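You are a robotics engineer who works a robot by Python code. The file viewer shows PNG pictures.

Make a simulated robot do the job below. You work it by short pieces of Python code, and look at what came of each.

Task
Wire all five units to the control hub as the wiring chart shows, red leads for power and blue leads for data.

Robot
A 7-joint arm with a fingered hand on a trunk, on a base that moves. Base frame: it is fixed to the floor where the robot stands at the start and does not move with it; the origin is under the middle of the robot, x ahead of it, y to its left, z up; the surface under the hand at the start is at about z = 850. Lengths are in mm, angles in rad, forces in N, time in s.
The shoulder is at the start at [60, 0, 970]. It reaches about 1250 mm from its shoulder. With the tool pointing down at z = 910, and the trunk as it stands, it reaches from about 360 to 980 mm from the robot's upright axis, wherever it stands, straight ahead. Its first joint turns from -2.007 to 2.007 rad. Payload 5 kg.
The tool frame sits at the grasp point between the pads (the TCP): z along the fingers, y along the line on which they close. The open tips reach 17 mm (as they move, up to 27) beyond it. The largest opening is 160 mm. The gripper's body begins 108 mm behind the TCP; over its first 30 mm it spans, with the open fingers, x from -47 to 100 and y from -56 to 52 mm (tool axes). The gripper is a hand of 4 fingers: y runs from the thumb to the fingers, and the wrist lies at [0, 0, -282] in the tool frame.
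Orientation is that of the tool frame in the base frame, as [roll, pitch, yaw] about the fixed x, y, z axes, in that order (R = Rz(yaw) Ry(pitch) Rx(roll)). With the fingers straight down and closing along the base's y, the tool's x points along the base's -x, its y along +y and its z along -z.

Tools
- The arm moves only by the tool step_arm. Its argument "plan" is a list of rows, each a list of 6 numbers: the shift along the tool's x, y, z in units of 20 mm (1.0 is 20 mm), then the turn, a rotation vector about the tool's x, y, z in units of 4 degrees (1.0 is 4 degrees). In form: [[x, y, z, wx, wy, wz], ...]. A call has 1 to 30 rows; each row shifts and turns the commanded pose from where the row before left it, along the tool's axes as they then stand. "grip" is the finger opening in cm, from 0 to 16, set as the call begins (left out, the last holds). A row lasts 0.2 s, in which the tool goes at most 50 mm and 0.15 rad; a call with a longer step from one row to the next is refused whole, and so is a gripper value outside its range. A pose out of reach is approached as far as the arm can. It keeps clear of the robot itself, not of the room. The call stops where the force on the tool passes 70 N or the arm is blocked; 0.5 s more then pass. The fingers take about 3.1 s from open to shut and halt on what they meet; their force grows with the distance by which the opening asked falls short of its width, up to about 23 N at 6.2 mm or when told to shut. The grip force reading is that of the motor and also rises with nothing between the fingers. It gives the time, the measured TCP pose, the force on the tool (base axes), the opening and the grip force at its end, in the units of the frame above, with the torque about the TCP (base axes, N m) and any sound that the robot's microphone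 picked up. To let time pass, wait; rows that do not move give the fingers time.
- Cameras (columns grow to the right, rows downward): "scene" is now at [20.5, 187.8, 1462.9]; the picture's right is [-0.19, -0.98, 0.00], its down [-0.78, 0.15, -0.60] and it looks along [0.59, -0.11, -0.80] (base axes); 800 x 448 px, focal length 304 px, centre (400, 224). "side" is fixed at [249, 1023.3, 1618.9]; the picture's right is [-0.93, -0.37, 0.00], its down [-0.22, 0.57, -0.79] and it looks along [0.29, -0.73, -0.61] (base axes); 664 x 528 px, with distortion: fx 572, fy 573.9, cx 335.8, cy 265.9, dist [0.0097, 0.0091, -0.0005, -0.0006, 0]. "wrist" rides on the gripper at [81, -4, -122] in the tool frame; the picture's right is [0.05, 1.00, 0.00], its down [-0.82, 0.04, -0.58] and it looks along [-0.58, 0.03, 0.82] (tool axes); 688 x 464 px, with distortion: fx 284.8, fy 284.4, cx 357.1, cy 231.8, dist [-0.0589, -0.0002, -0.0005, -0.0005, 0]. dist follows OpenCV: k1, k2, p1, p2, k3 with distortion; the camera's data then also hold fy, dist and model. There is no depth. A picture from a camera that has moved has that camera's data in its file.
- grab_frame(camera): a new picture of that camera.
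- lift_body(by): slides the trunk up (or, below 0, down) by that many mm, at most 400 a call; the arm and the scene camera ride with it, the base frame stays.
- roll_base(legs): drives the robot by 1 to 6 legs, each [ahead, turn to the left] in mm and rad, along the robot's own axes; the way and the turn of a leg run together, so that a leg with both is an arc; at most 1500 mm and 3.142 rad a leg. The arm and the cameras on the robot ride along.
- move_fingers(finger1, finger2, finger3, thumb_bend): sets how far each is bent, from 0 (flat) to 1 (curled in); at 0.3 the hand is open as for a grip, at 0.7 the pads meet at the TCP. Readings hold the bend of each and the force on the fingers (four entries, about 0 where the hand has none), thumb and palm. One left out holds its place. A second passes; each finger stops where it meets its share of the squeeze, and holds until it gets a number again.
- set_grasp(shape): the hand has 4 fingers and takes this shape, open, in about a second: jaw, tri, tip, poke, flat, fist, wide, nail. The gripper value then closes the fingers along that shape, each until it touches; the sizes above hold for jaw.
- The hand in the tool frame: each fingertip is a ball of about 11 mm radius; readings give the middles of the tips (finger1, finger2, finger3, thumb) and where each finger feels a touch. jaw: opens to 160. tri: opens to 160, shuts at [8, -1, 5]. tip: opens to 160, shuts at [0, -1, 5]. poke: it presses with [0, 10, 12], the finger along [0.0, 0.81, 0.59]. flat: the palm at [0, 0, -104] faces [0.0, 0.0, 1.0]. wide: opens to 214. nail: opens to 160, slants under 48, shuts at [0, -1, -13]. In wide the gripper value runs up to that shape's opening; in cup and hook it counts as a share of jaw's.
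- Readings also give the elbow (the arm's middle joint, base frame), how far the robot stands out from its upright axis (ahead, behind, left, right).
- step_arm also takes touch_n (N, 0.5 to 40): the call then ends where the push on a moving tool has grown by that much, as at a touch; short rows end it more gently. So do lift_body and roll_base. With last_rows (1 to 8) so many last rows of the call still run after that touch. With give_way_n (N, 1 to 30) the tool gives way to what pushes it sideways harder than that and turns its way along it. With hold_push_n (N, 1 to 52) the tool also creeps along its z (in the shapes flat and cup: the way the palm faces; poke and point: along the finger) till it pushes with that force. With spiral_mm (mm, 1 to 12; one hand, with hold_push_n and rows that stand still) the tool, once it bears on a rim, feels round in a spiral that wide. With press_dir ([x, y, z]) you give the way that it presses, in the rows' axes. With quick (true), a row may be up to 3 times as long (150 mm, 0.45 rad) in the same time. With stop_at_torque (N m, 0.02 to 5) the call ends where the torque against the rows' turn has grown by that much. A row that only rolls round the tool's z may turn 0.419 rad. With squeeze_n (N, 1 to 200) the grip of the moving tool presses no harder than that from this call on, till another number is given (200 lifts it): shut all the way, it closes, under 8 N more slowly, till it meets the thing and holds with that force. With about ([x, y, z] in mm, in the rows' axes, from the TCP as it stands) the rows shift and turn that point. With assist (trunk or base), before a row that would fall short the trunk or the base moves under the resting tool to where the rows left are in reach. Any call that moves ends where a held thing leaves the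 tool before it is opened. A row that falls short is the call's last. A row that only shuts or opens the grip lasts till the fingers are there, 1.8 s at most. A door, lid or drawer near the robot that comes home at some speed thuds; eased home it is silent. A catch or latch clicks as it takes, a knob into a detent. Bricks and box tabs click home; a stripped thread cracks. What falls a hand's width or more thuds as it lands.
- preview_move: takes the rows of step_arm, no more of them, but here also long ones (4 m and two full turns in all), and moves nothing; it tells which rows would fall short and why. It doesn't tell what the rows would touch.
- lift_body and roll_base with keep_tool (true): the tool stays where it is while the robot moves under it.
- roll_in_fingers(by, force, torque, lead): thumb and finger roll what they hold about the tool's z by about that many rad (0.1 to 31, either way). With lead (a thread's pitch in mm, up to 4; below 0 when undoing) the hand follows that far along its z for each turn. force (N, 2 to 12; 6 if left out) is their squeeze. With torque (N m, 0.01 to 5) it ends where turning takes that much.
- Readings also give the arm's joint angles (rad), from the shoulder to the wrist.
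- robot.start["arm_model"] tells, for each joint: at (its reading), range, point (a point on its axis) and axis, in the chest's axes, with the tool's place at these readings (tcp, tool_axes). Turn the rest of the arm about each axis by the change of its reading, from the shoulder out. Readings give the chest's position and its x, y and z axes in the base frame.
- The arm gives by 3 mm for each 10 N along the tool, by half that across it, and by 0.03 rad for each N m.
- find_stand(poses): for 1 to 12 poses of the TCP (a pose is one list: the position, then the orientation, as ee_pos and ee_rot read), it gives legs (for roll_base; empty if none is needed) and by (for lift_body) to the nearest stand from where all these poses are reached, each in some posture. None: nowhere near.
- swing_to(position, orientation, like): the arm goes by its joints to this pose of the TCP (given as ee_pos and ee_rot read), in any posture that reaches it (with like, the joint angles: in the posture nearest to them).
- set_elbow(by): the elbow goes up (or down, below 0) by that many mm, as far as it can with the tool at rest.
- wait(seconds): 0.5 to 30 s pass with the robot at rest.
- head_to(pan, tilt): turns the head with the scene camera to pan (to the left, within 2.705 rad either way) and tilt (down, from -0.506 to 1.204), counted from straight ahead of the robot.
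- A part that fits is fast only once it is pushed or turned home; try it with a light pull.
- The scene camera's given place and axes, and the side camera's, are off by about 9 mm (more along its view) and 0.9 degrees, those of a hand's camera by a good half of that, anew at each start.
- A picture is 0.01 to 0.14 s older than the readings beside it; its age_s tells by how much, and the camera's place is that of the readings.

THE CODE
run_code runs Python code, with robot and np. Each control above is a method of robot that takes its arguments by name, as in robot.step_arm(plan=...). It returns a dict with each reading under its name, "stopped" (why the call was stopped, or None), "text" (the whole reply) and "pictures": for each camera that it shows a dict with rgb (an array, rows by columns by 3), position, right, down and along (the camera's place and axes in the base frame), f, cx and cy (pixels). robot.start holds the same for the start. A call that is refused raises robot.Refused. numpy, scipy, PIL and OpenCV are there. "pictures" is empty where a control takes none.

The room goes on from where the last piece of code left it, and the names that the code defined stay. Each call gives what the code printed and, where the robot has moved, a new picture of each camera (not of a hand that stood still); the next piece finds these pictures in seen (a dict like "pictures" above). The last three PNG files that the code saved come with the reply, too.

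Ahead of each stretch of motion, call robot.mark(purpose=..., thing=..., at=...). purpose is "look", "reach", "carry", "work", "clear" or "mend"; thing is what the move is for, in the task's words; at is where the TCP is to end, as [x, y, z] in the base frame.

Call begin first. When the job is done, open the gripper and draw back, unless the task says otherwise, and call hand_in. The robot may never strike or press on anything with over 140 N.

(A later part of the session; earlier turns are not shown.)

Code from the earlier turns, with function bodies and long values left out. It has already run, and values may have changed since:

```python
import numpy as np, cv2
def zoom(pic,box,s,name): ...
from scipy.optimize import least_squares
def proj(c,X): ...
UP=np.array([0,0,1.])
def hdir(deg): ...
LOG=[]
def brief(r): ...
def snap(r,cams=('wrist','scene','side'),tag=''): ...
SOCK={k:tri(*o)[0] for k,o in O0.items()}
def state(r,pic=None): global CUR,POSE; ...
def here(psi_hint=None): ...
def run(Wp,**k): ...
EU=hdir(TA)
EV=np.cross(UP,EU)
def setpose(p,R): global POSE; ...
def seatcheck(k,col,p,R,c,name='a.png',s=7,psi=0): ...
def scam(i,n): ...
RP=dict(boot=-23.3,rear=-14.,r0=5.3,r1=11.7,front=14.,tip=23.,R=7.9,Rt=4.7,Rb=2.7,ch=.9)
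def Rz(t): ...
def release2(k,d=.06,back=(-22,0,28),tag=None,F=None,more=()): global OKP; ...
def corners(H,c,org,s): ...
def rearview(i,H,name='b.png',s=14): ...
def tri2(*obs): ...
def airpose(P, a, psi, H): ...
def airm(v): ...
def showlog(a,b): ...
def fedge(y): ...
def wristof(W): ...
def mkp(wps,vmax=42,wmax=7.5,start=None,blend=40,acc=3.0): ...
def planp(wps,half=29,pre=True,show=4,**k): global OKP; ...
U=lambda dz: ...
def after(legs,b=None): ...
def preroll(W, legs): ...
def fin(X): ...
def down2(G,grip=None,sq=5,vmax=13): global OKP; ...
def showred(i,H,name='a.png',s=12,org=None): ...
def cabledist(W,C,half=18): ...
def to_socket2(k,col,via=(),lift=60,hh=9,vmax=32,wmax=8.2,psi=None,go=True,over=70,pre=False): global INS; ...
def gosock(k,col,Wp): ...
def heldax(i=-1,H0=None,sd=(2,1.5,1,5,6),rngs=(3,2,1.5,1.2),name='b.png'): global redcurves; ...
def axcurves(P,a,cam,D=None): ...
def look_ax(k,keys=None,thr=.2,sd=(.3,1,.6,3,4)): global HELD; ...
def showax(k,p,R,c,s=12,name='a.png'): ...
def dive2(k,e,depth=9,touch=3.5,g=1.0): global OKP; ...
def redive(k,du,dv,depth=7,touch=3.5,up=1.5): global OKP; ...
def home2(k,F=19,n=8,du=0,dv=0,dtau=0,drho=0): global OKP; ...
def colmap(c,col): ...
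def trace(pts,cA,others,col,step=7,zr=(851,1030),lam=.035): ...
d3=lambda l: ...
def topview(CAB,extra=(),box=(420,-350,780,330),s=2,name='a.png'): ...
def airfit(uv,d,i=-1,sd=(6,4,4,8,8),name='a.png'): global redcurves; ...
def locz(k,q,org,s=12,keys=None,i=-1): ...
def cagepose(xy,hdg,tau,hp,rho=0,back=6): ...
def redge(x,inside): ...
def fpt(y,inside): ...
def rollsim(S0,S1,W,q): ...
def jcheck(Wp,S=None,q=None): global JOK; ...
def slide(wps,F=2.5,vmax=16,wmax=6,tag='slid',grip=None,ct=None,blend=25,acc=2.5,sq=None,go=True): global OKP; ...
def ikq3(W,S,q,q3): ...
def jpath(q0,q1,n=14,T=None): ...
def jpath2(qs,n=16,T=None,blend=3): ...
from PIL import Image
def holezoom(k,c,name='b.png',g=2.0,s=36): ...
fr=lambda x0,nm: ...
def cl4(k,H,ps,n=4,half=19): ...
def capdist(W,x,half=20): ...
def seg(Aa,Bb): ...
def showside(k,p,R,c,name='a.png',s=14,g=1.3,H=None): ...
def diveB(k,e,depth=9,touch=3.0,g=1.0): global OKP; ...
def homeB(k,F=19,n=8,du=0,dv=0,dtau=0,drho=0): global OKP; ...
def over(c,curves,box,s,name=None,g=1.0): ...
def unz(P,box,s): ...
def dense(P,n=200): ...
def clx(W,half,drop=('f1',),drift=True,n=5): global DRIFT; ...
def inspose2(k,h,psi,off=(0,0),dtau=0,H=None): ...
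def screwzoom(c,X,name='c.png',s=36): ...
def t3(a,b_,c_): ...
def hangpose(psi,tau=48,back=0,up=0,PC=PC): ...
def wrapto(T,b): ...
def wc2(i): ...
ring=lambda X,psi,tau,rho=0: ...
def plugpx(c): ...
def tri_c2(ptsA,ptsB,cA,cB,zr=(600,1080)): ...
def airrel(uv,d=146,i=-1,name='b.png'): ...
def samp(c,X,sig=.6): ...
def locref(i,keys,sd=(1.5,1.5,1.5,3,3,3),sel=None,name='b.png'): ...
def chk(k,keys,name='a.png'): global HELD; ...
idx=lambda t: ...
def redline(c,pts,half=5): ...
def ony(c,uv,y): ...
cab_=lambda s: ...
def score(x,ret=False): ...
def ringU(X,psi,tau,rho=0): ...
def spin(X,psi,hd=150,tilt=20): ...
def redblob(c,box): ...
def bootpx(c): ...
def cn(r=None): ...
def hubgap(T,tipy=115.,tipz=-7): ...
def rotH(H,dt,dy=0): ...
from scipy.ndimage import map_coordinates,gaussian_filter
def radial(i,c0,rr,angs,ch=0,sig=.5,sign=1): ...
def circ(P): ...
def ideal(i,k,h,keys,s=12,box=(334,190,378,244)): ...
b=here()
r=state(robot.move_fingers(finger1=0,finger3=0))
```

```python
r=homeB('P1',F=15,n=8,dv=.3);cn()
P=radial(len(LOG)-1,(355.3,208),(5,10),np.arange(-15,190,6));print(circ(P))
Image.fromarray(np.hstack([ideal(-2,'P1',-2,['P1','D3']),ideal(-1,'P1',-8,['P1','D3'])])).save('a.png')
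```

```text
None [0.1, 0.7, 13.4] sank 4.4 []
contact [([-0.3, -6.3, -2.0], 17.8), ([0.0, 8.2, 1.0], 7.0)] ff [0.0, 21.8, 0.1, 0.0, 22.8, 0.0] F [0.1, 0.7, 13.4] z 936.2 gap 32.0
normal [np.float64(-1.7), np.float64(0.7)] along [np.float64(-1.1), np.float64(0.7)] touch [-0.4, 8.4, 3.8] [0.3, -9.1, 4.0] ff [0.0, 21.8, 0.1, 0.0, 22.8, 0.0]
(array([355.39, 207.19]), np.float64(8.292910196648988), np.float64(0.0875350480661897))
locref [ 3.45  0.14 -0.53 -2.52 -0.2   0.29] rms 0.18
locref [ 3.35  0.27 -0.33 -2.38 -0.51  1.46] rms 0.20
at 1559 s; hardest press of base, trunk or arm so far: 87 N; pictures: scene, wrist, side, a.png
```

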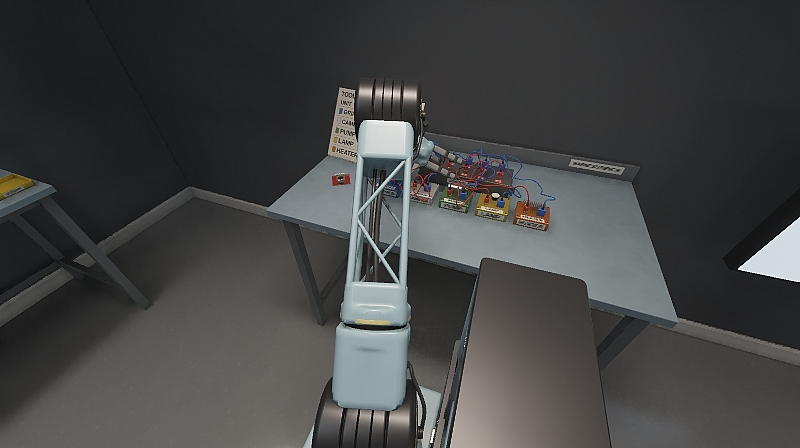

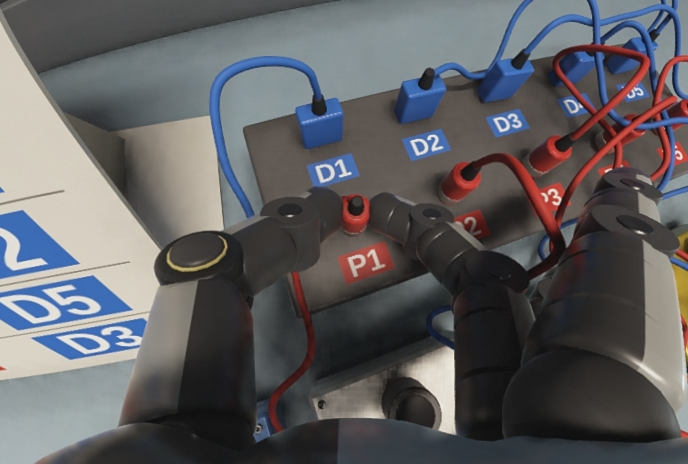

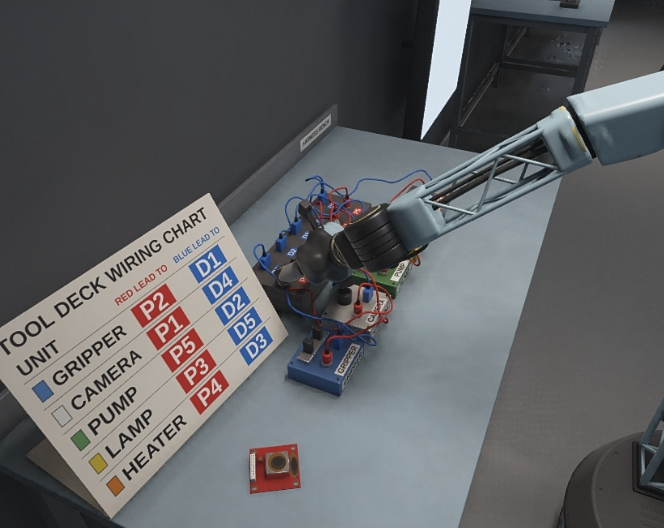

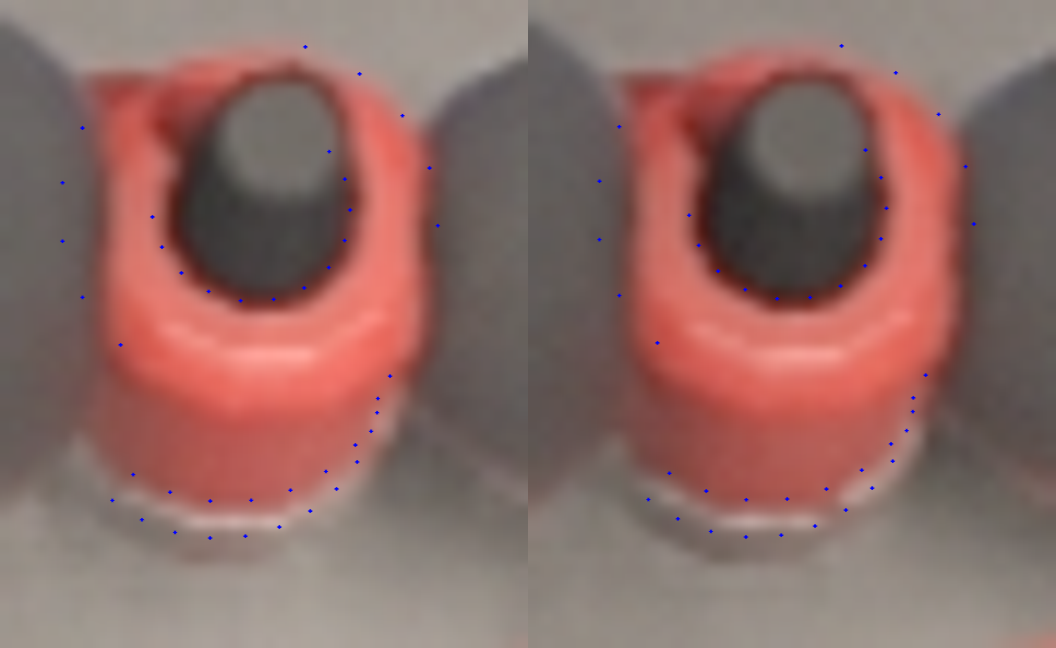

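```python
r=homeB('P1',F=21,n=8,du=.3);cn()
P=radial(len(LOG)-1,(355.3,208),(5,10),np.arange(-15,190,6));print(circ(P))
Image.fromarray(np.hstack([ideal(-2,'P1',-8,['P1','D3']),ideal(-1,'P1',-9.2,['P1','D3'])])).save('a.png')
p,R,c=locref2(-1,['P1','D3'],[3,0,0,0,0,0],name=None);print(p)
```

```text
None [0.7, 1.2, 21.8] sank 1.7 []
contact [([-0.2, -7.4, -2.2], 16.6), ([-0.1, 8.4, 0.2], 1.5)] ff [0.0, 23.2, 0.1, 0.0, 24.7, 0.1] F [0.7, 1.2, 21.8] z 934.5 gap 32.0
normal [np.float64(-1.8), np.float64(0.1)] along [np.float64(-1.3), np.float64(0.2)] touch [-0.3, 7.3, 3.6] [0.2, -8.9, 3.2] ff [0.0, 23.2, 0.1, 0.0, 24.7, 0.1]
(array([355.45, 207.13]), np.float64(8.279365642788097), np.float64(0.08972719188049548))
locref [ 3.35  0.27 -0.33 -2.38 -0.51  1.46] rms 0.20
locref [ 3.52 -0.37 -1.01 -1.68  0.42  0.73] rms 0.20
locref [ 3.52 -0.37 -1.01 -1.68  0.42  0.73] rms 0.20
[645.23 237.23 935.63]
at 1561 s; hardest press of base, trunk or arm so far: 87 N; pictures: scene, wrist, side, a.png
```

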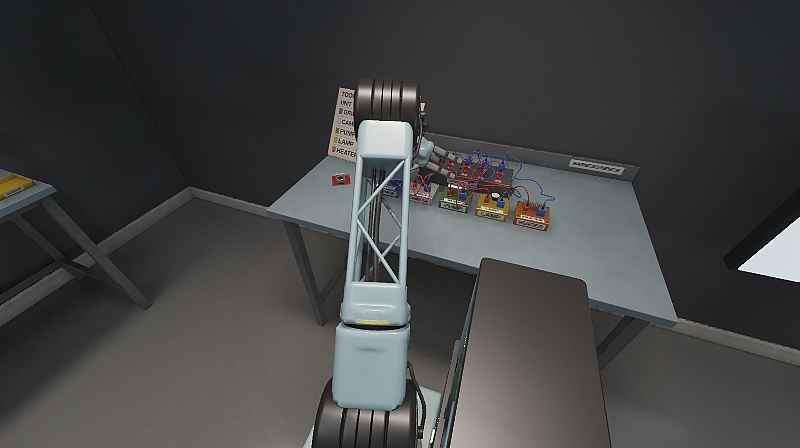

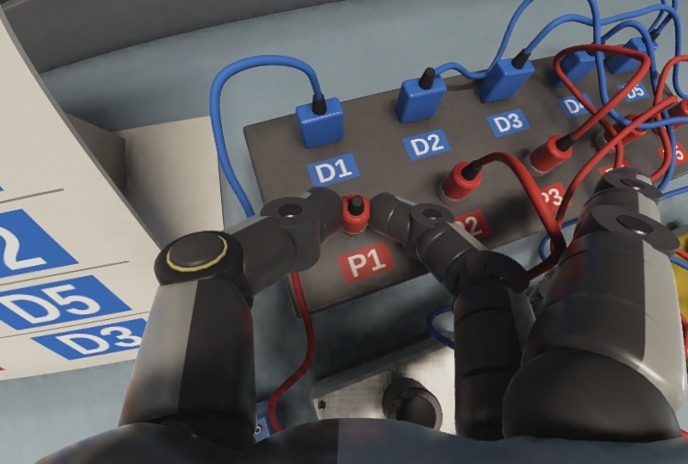

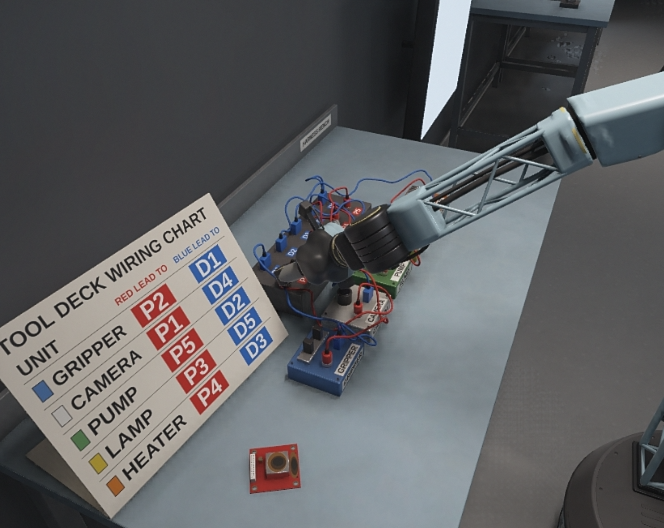

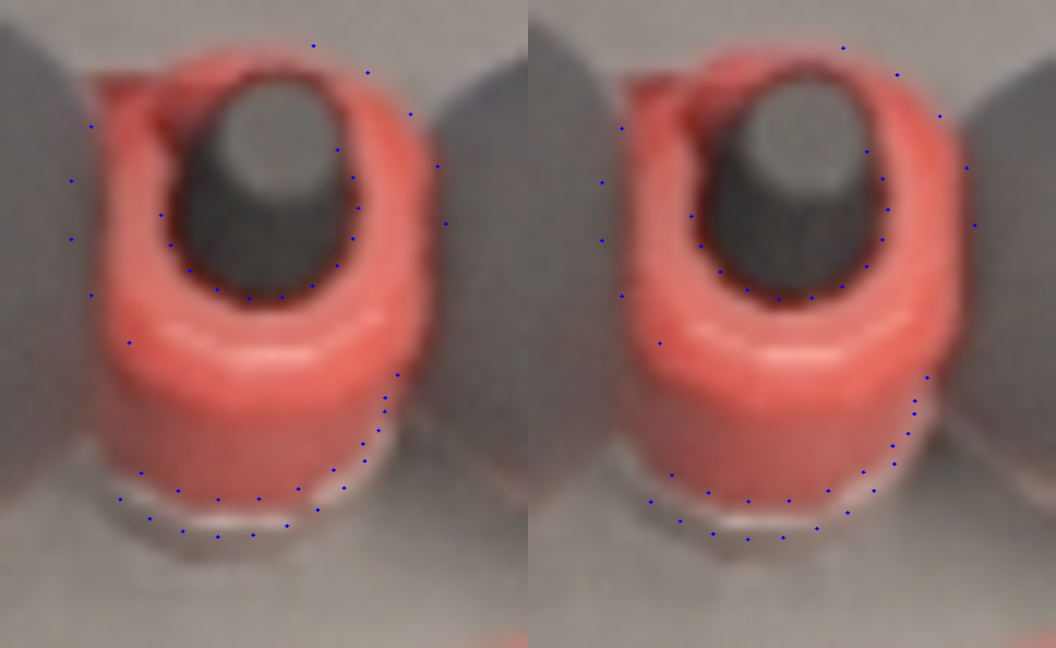

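```python
setpose(p,R);bk=hdir(155)*32
r=release2('P1',d=.045,back=(bk@EU,bk@EV,48))
zoom(LOG[-1]['wrist'],(250,60,560,260),4,'a.png')
S=scam(-1,'side');q=proj(S,SOCK['P1']).astype(int)
zoom(LOG[-1]['side'],(q[0]-50,q[1]-50,q[0]+110,q[1]+110),7,'c.png')
```

```text
unloaded [-0.9, 1.6, 8.8]
open [1.1, 25.7, 6.2] [-0.2, -25.5, 2.8] [0.0, 0.0, 0.0, 0.1, 0.1, 0.0] [-1.1, -1.4, 3.0]
t 1564.4 stop None pos [616.1 251.2 979.1] psi/tau/roll [155.2  50.1   1.8] F [ 0.6 -0.4  0.6] open 139.7 gf 0.0
  bend [0.02, 0.63, 0.03, 0.62] ff [0.0, 0.0, 0.0, 0.1, 0.0, 0.1] tips [-0.3, 23.7, 7.5] [0.2, -27.9, 3.9] q [ 1.31  0.75  0.08  1.41  1.92 -0.64  0.04]
  miss [-0.3  -0.02 -2.53  0.01 -0.19  0.09] []
at 1564 s; hardest press of base, trunk or arm so far: 87 N; pictures: scene, wrist, side, a.png, c.png
```

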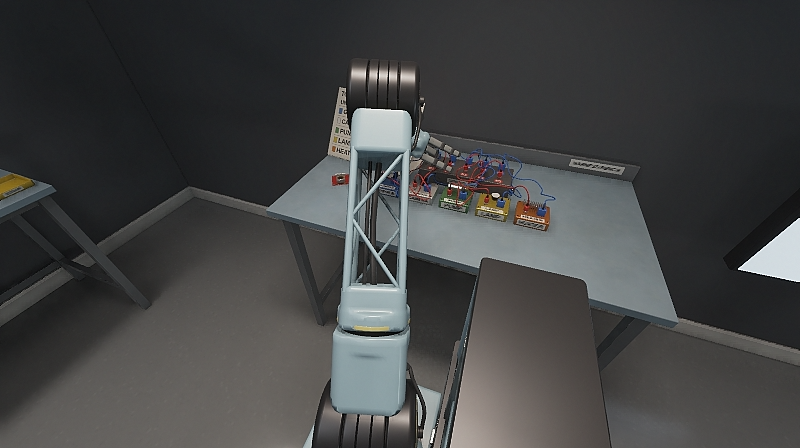

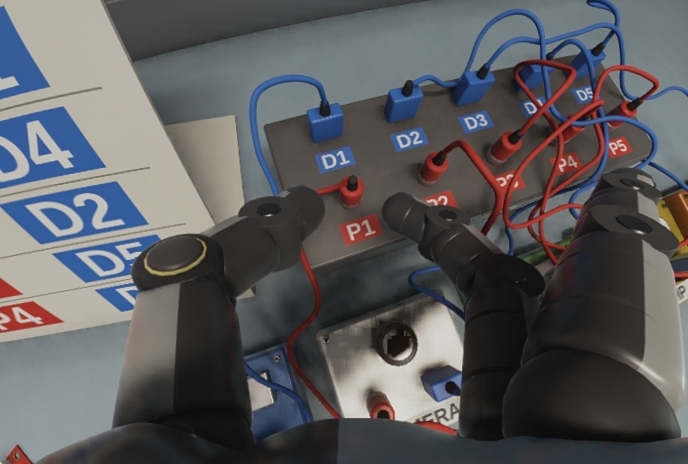

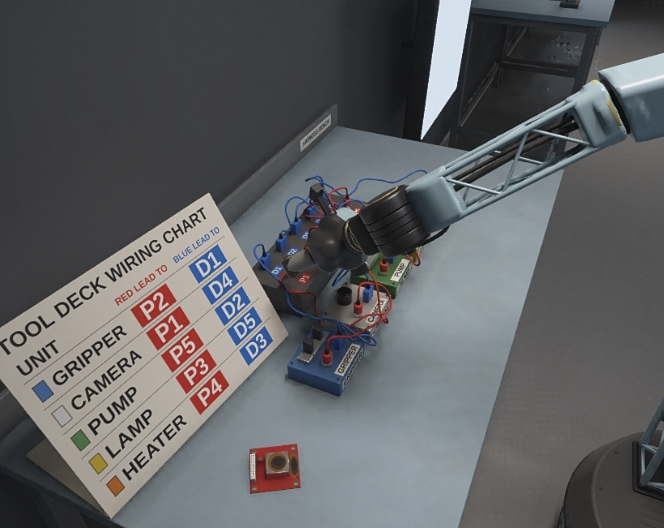

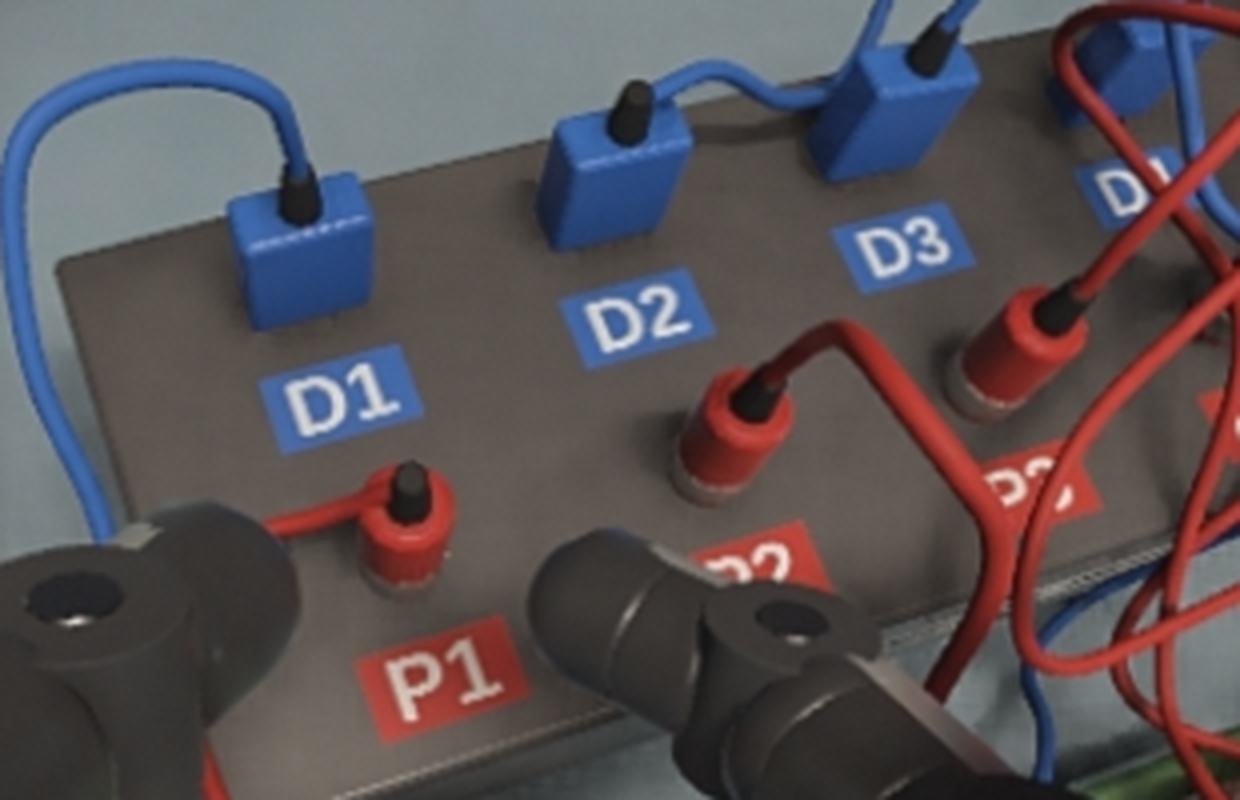

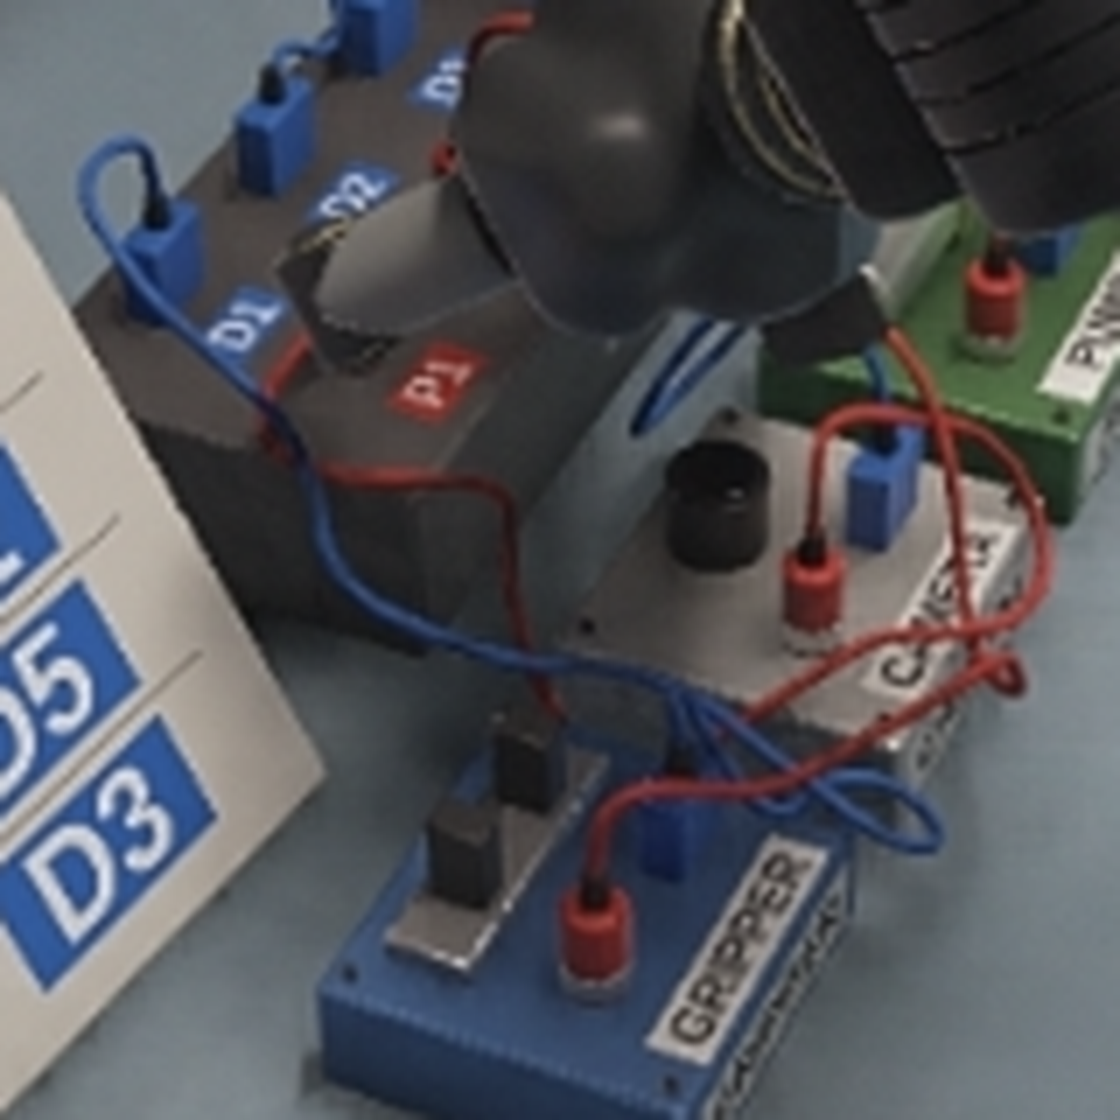

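```python
SEAT={l['tag'][6:]:i for i,l in enumerate(LOG) if l['tag'].startswith('clear')}
SIDE=[i for i,l in enumerate(LOG) if 'side' in l]
def sidecrop(i,k,s=8,w=9,up=24,dn=7):
    S=scam(i,'side');q=proj(S,SOCK[k]).round().astype(int)
    a=LOG[i]['side']['rgb'][q[1]-up:q[1]+dn,q[0]-w-2:q[0]+w].astype(float);a=np.clip((a/255)**.7*300-10,0,255).astype(np.uint8)
    im=np.array(Image.fromarray(a).resize((a.shape[1]*s,a.shape[0]*s),Image.BICUBIC)).copy();cv2.putText(im,str(i),(2,14),0,.5,(255,255,0),1);return im
def strip(k,n=9):
    ii=[i for i in SIDE if i>=SEAT[k]];ii=[ii[j] for j in np.linspace(0,len(ii)-1,n).round().astype(int)]
    return np.hstack([sidecrop(i,k) for i in ii])
Image.fromarray(np.vstack([strip(k) for k in('gP','gD','cP','cD')])).save('a.png')
```

```text
at 1564 s; hardest press of base, trunk or arm so far: 87 N; pictures: a.png
```

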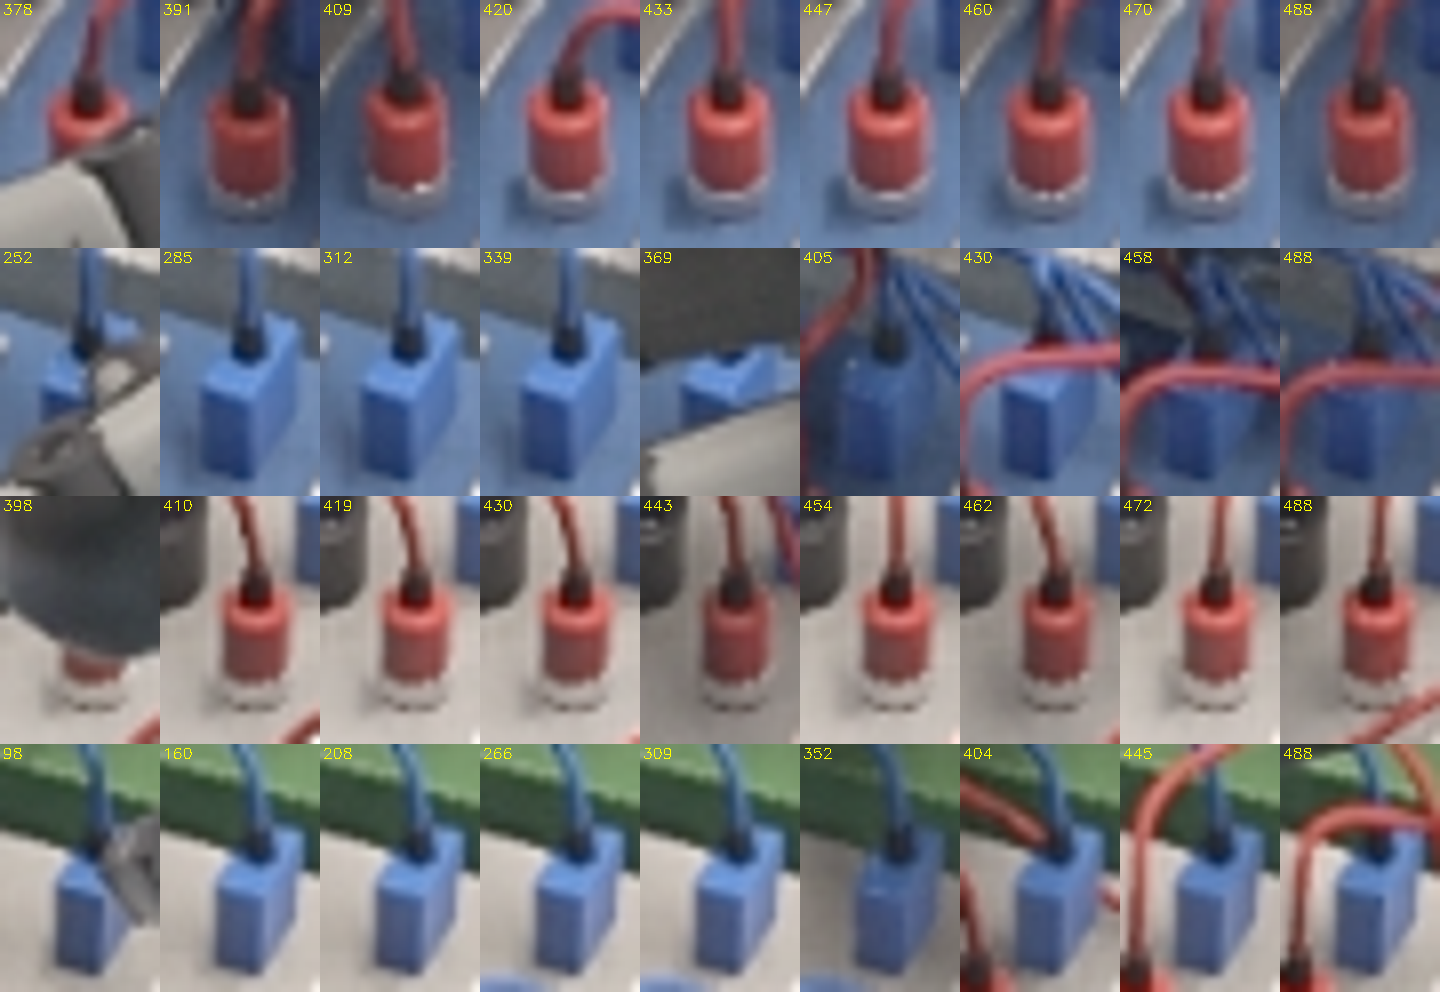

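```python
def feat(i,col,cam='side'):
    a=LOG[i][cam]['rgb'].astype(float)+8
    return gaussian_filter((a[...,0] if col=='R' else a[...,2])/a.sum(2),.5)
def reg(k,i0,i1,hr=(-2,26),cam='side'):
    col='R' if 'P' in k else 'B';S=scam(i0,cam);A=feat(i0,col,cam);B=feat(i1,col,cam)
    q0=proj(S,SOCK[k]+hr[0]*UP);q1=proj(S,SOCK[k]+hr[1]*UP);up=(q1-q0)/(hr[1]-hr[0]);rt=np.array([-up[1],up[0]]);rt/=np.linalg.norm(rt)
    G=np.array([q0+(q1-q0)*t+rt*u for t in np.linspace(-.2,1.25,30) for u in np.linspace(-6,6,17)])
    a=map_coordinates(A,G.T[::-1],order=3)
    def res(x):
        b=map_coordinates(B,(G+x[0]*up+x[1]*rt*np.linalg.norm(up)).T[::-1],order=3);return (b-x[2]*a-x[3])/a.std()
    s=least_squares(res,[0,0,1,0],loss='soft_l1',f_scale=.1,diff_step=None,x_scale=[1,1,.1,.03]);return s.x[:2].round(2),round(float(np.sqrt(np.mean(s.fun**2))),2)
for k,i0 in [('gP',391),('cP',410),('cD',160),('D1',None),('D2',None)]:
    ii=[i for i in SIDE if i>=SEAT[k]]
    i0=i0 or ii[6]
    print(k,i0,[(i,*reg(k,i0,i)) for i in [ii[j] for j in np.linspace(1,len(ii)-1,8).round().astype(int)]])
Image.fromarray(np.vstack([strip(k) for k in('D1','D2','D3','D4')])).save('a.png')
```

```text
gP 391 [(379, array([ 0.34, -0.25]), 0.2), (399, array([ 0.44, -0.35]), 0.19), (413, array([ 2.57, -0.48]), 0.21), (425, array([ 2.19, -0.31]), 0.22), (443, array([ 1.4 , -0.29]), 0.14), (457, array([ 1.56, -0.34]), 0.14), (468, array([ 1.58, -0.29]), 0.17), (488, array([ 1.24, -0.22]), 0.13)]
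cP 410 [(399, array([-0.09,  0.08]), 0.05), (412, array([-0.49,  0.13]), 0.16), (422, array([-0.12,  0.04]), 0.07), (438, array([-2.33,  0.66]), 0.49), (448, array([-0.02,  0.27]), 0.1), (460, array([ 3.68, -3.36]), 0.08), (470, array([-0.04,  0.39]), 0.1), (488, array([-0.2 ,  0.37]), 0.37)]
cD 160 [(99, array([-0.8 , -0.74]), 0.66), (170, array([ 0.07, -0.01]), 0.04), (223, array([ 0.02, -0.1 ]), 0.04), (286, array([-0.55,  0.17]), 0.41), (331, array([-0.57, -0.  ]), 0.11), (387, array([-1.07, -0.36]), 0.16), (439, array([-1.94, -0.04]), 0.39), (488, array([-0.75, -0.21]), 0.17)]
D1 272 [(265, array([-1.03,  0.25]), 0.26), (295, array([-0.  , -0.03]), 0.05), (326, array([ 0.02, -0.01]), 0.04), (357, array([-0.03, -0.01]), 0.05), (391, array([-0.33, -0.25]), 0.2), (423, array([0.38, 0.39]), 0.38), (456, array([ 0.55, -0.07]), 0.32), (488, array([ 0.45, -0.04]), 0.3)]
D2 249 [(239, array([-0.01, -0.03]), 0.04), (281, array([ 0.93, -0.74]), 0.23), (314, array([ 0.95, -0.71]), 0.25), (349, array([ 0.34, -1.07]), 0.34), (385, array([ 0.33, -1.12]), 0.34), (419, array([ 0.31, -1.2 ]), 0.34), (454, array([ 0.36, -1.09]), 0.33), (488, array([ 0.58, -0.89]), 0.33)]
at 1564 s; hardest press of base, trunk or arm so far: 87 N; pictures: a.png
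```

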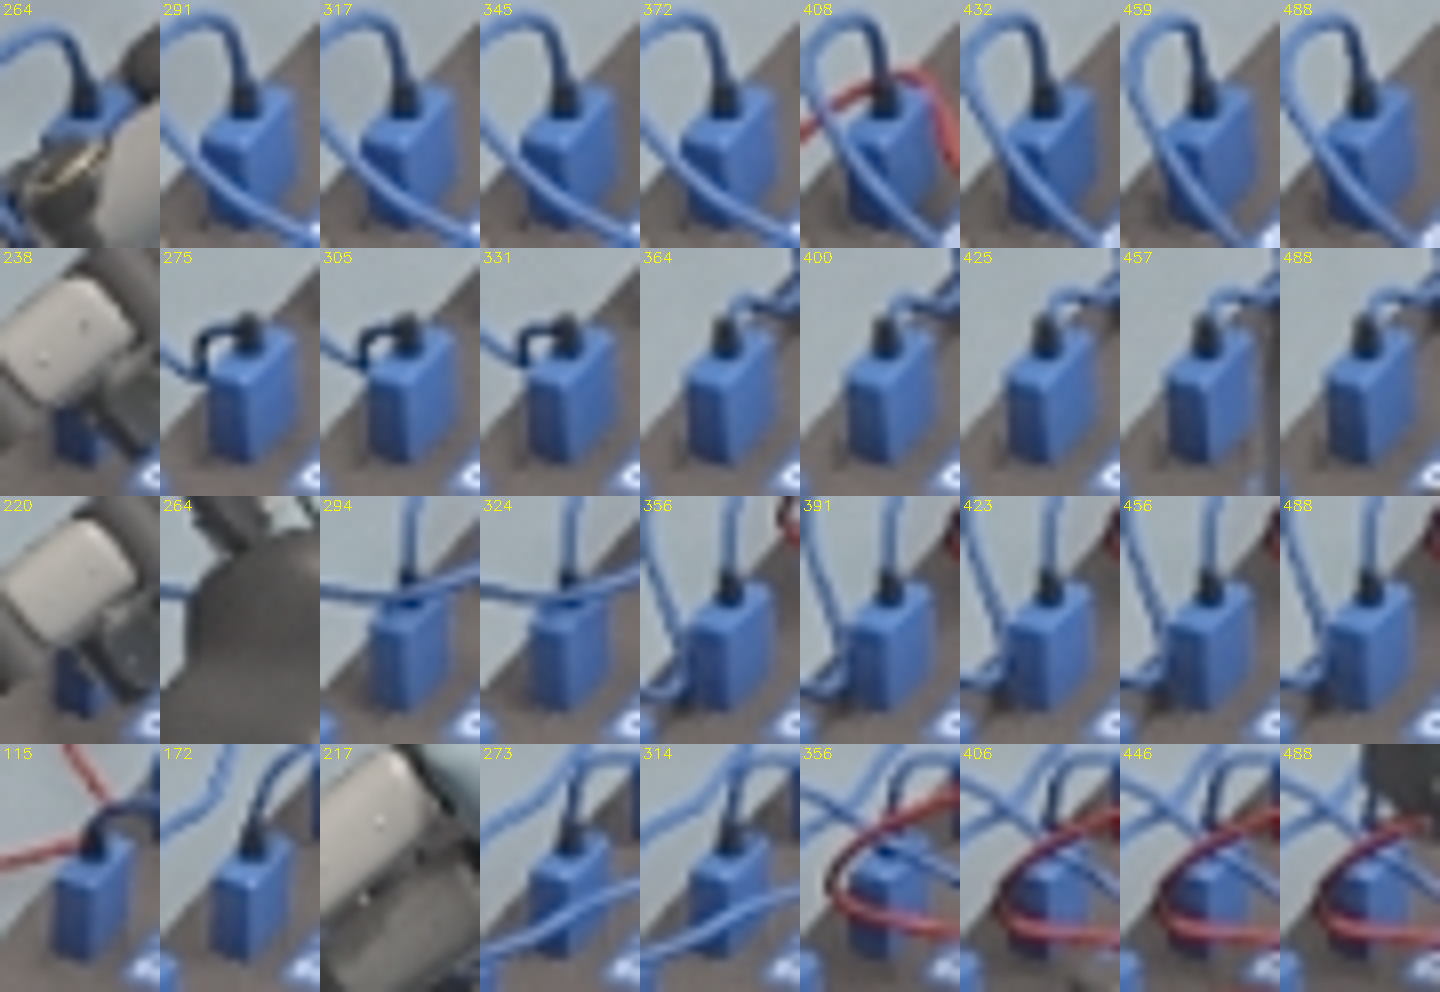

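```python
p,R,c=locref2(-1,['P1','D1','D3'],[3,0,0,0,0,0],name='b.png');setpose(p,R)
ims=[]
for k in('D1','D2','D3'):
    v=seatcheck(k,'B',p,R,c,name='t.png',s=8);ims.append(np.array(Image.open('t.png').convert('RGB')))
h=max(i.shape[0] for i in ims);Image.fromarray(np.hstack([np.pad(i,((0,h-i.shape[0]),(0,0),(0,0))) for i in ims])).save('a.png')
def redover(c,k,h=-9.8,s=12):
    cv=[proj(c,X) for nm,X in axcurves(SOCK[k]+(h+23.8)*UP,-UP,c['position'])]
    P=np.vstack(cv);lo=(P.min(0)-8).astype(int);hi=(P.max(0)+8).astype(int)
    a=c['rgb'][lo[1]:hi[1],lo[0]:hi[0]].astype(float);a=np.clip((a/255)**.6*330-20,0,255).astype(np.uint8)
    im=np.array(Image.fromarray(a).resize((a.shape[1]*s,a.shape[0]*s),Image.BICUBIC)).copy()
    for X in cv:
        for q in X[::2]: cv2.circle(im,tuple(((q-lo+.5)*s*16).astype(int)),22,(0,0,255),-1,cv2.LINE_AA,4)
    return im
def hs(ims): 
    h=max(i.shape[0] for i in ims);return np.hstack([np.pad(i,((0,h-i.shape[0]),(0,0),(0,0))) for i in ims])
Image.fromarray(hs([redover(c,k,-9.2) for k in('P1','P2','P3')])).save('c.png');print(RP)
```

```text
locref [ 2.38 -1.11 -0.69 -1.02  0.22  0.01] rms 0.18
seat D1 v,h,lean [-0.36 -0.61 -2.96] err 0.40
seat D2 v,h,lean [-0.55 -0.13 -3.77] err 0.30
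seat D3 v,h,lean [-0.71  0.59  0.57] err 0.32
{'boot': -25.1, 'rear': -14.4, 'r0': 4.15, 'r1': 11.2, 'front': 14.0, 'tip': 23.65, 'R': 7.85, 'Rt': 4.7, 'Rb': 3.05, 'ch': 0.9, 'Ra': 4.45}
at 1564 s; hardest press of base, trunk or arm so far: 87 N; pictures: b.png, t.png, c.png
```

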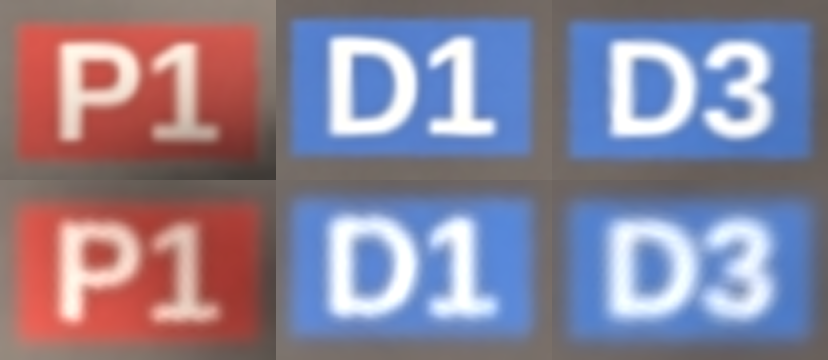

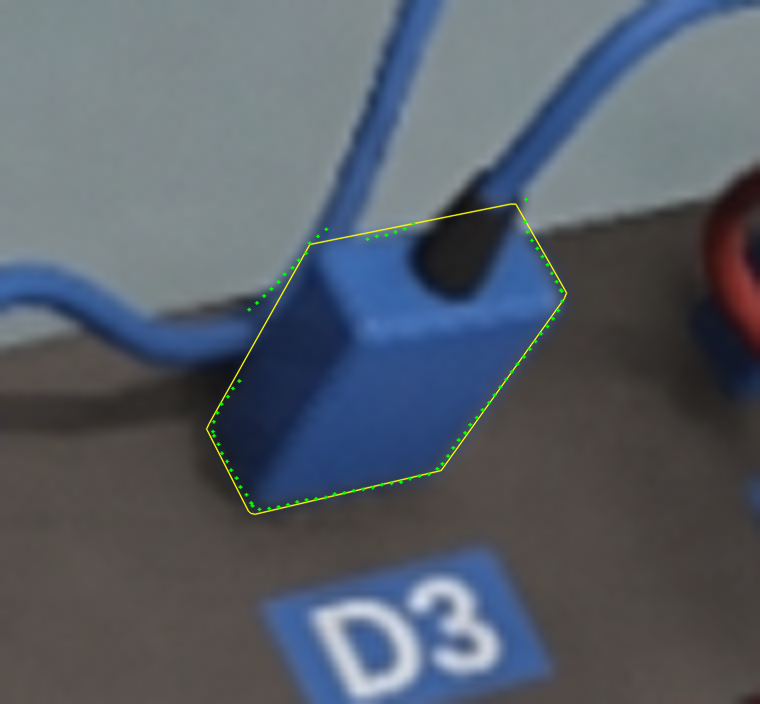

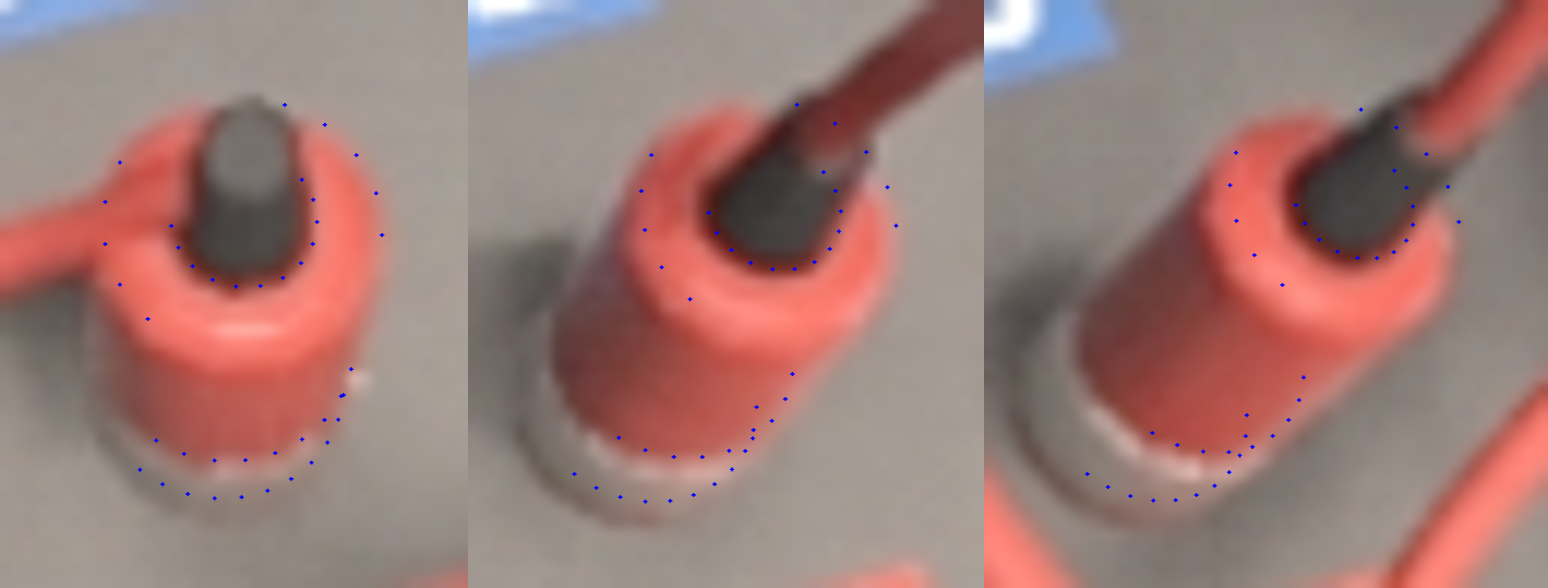

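```python
def sidecrop(i,k,s=10,w=7,up=18,dn=6):
    S=scam(i,'side');q=proj(S,SOCK[k]).round().astype(int)
    a=LOG[i]['side']['rgb'][q[1]-up:q[1]+dn,q[0]-w-1:q[0]+w].astype(float);a=np.clip((a/255)**.7*300-10,0,255).astype(np.uint8)
    im=np.array(Image.fromarray(a).resize((a.shape[1]*s,a.shape[0]*s),Image.BICUBIC)).copy();cv2.putText(im,k+' '+str(i),(2,14),0,.5,(255,255,0),1);return im
def strip(k,n=10,last=477):
    ii=[i for i in SIDE if last>=i>SEAT[k]];ii=[ii[j] for j in np.linspace(0,len(ii)-1,n).round().astype(int)]
    return np.hstack([sidecrop(i,k) for i in ii])
Image.fromarray(np.vstack([strip(k) for k in('pP','pD','lP','lD')])).save('a.png')
Image.fromarray(np.vstack([strip(k) for k in('hP','hD','P4','P5')])).save('b.png')
Image.fromarray(np.vstack([strip(k) for k in('D3','D4','D5','P3')])).save('c.png')
```

```text
at 1564 s; hardest press of base, trunk or arm so far: 87 N; pictures: a.png, b.png, c.png
```

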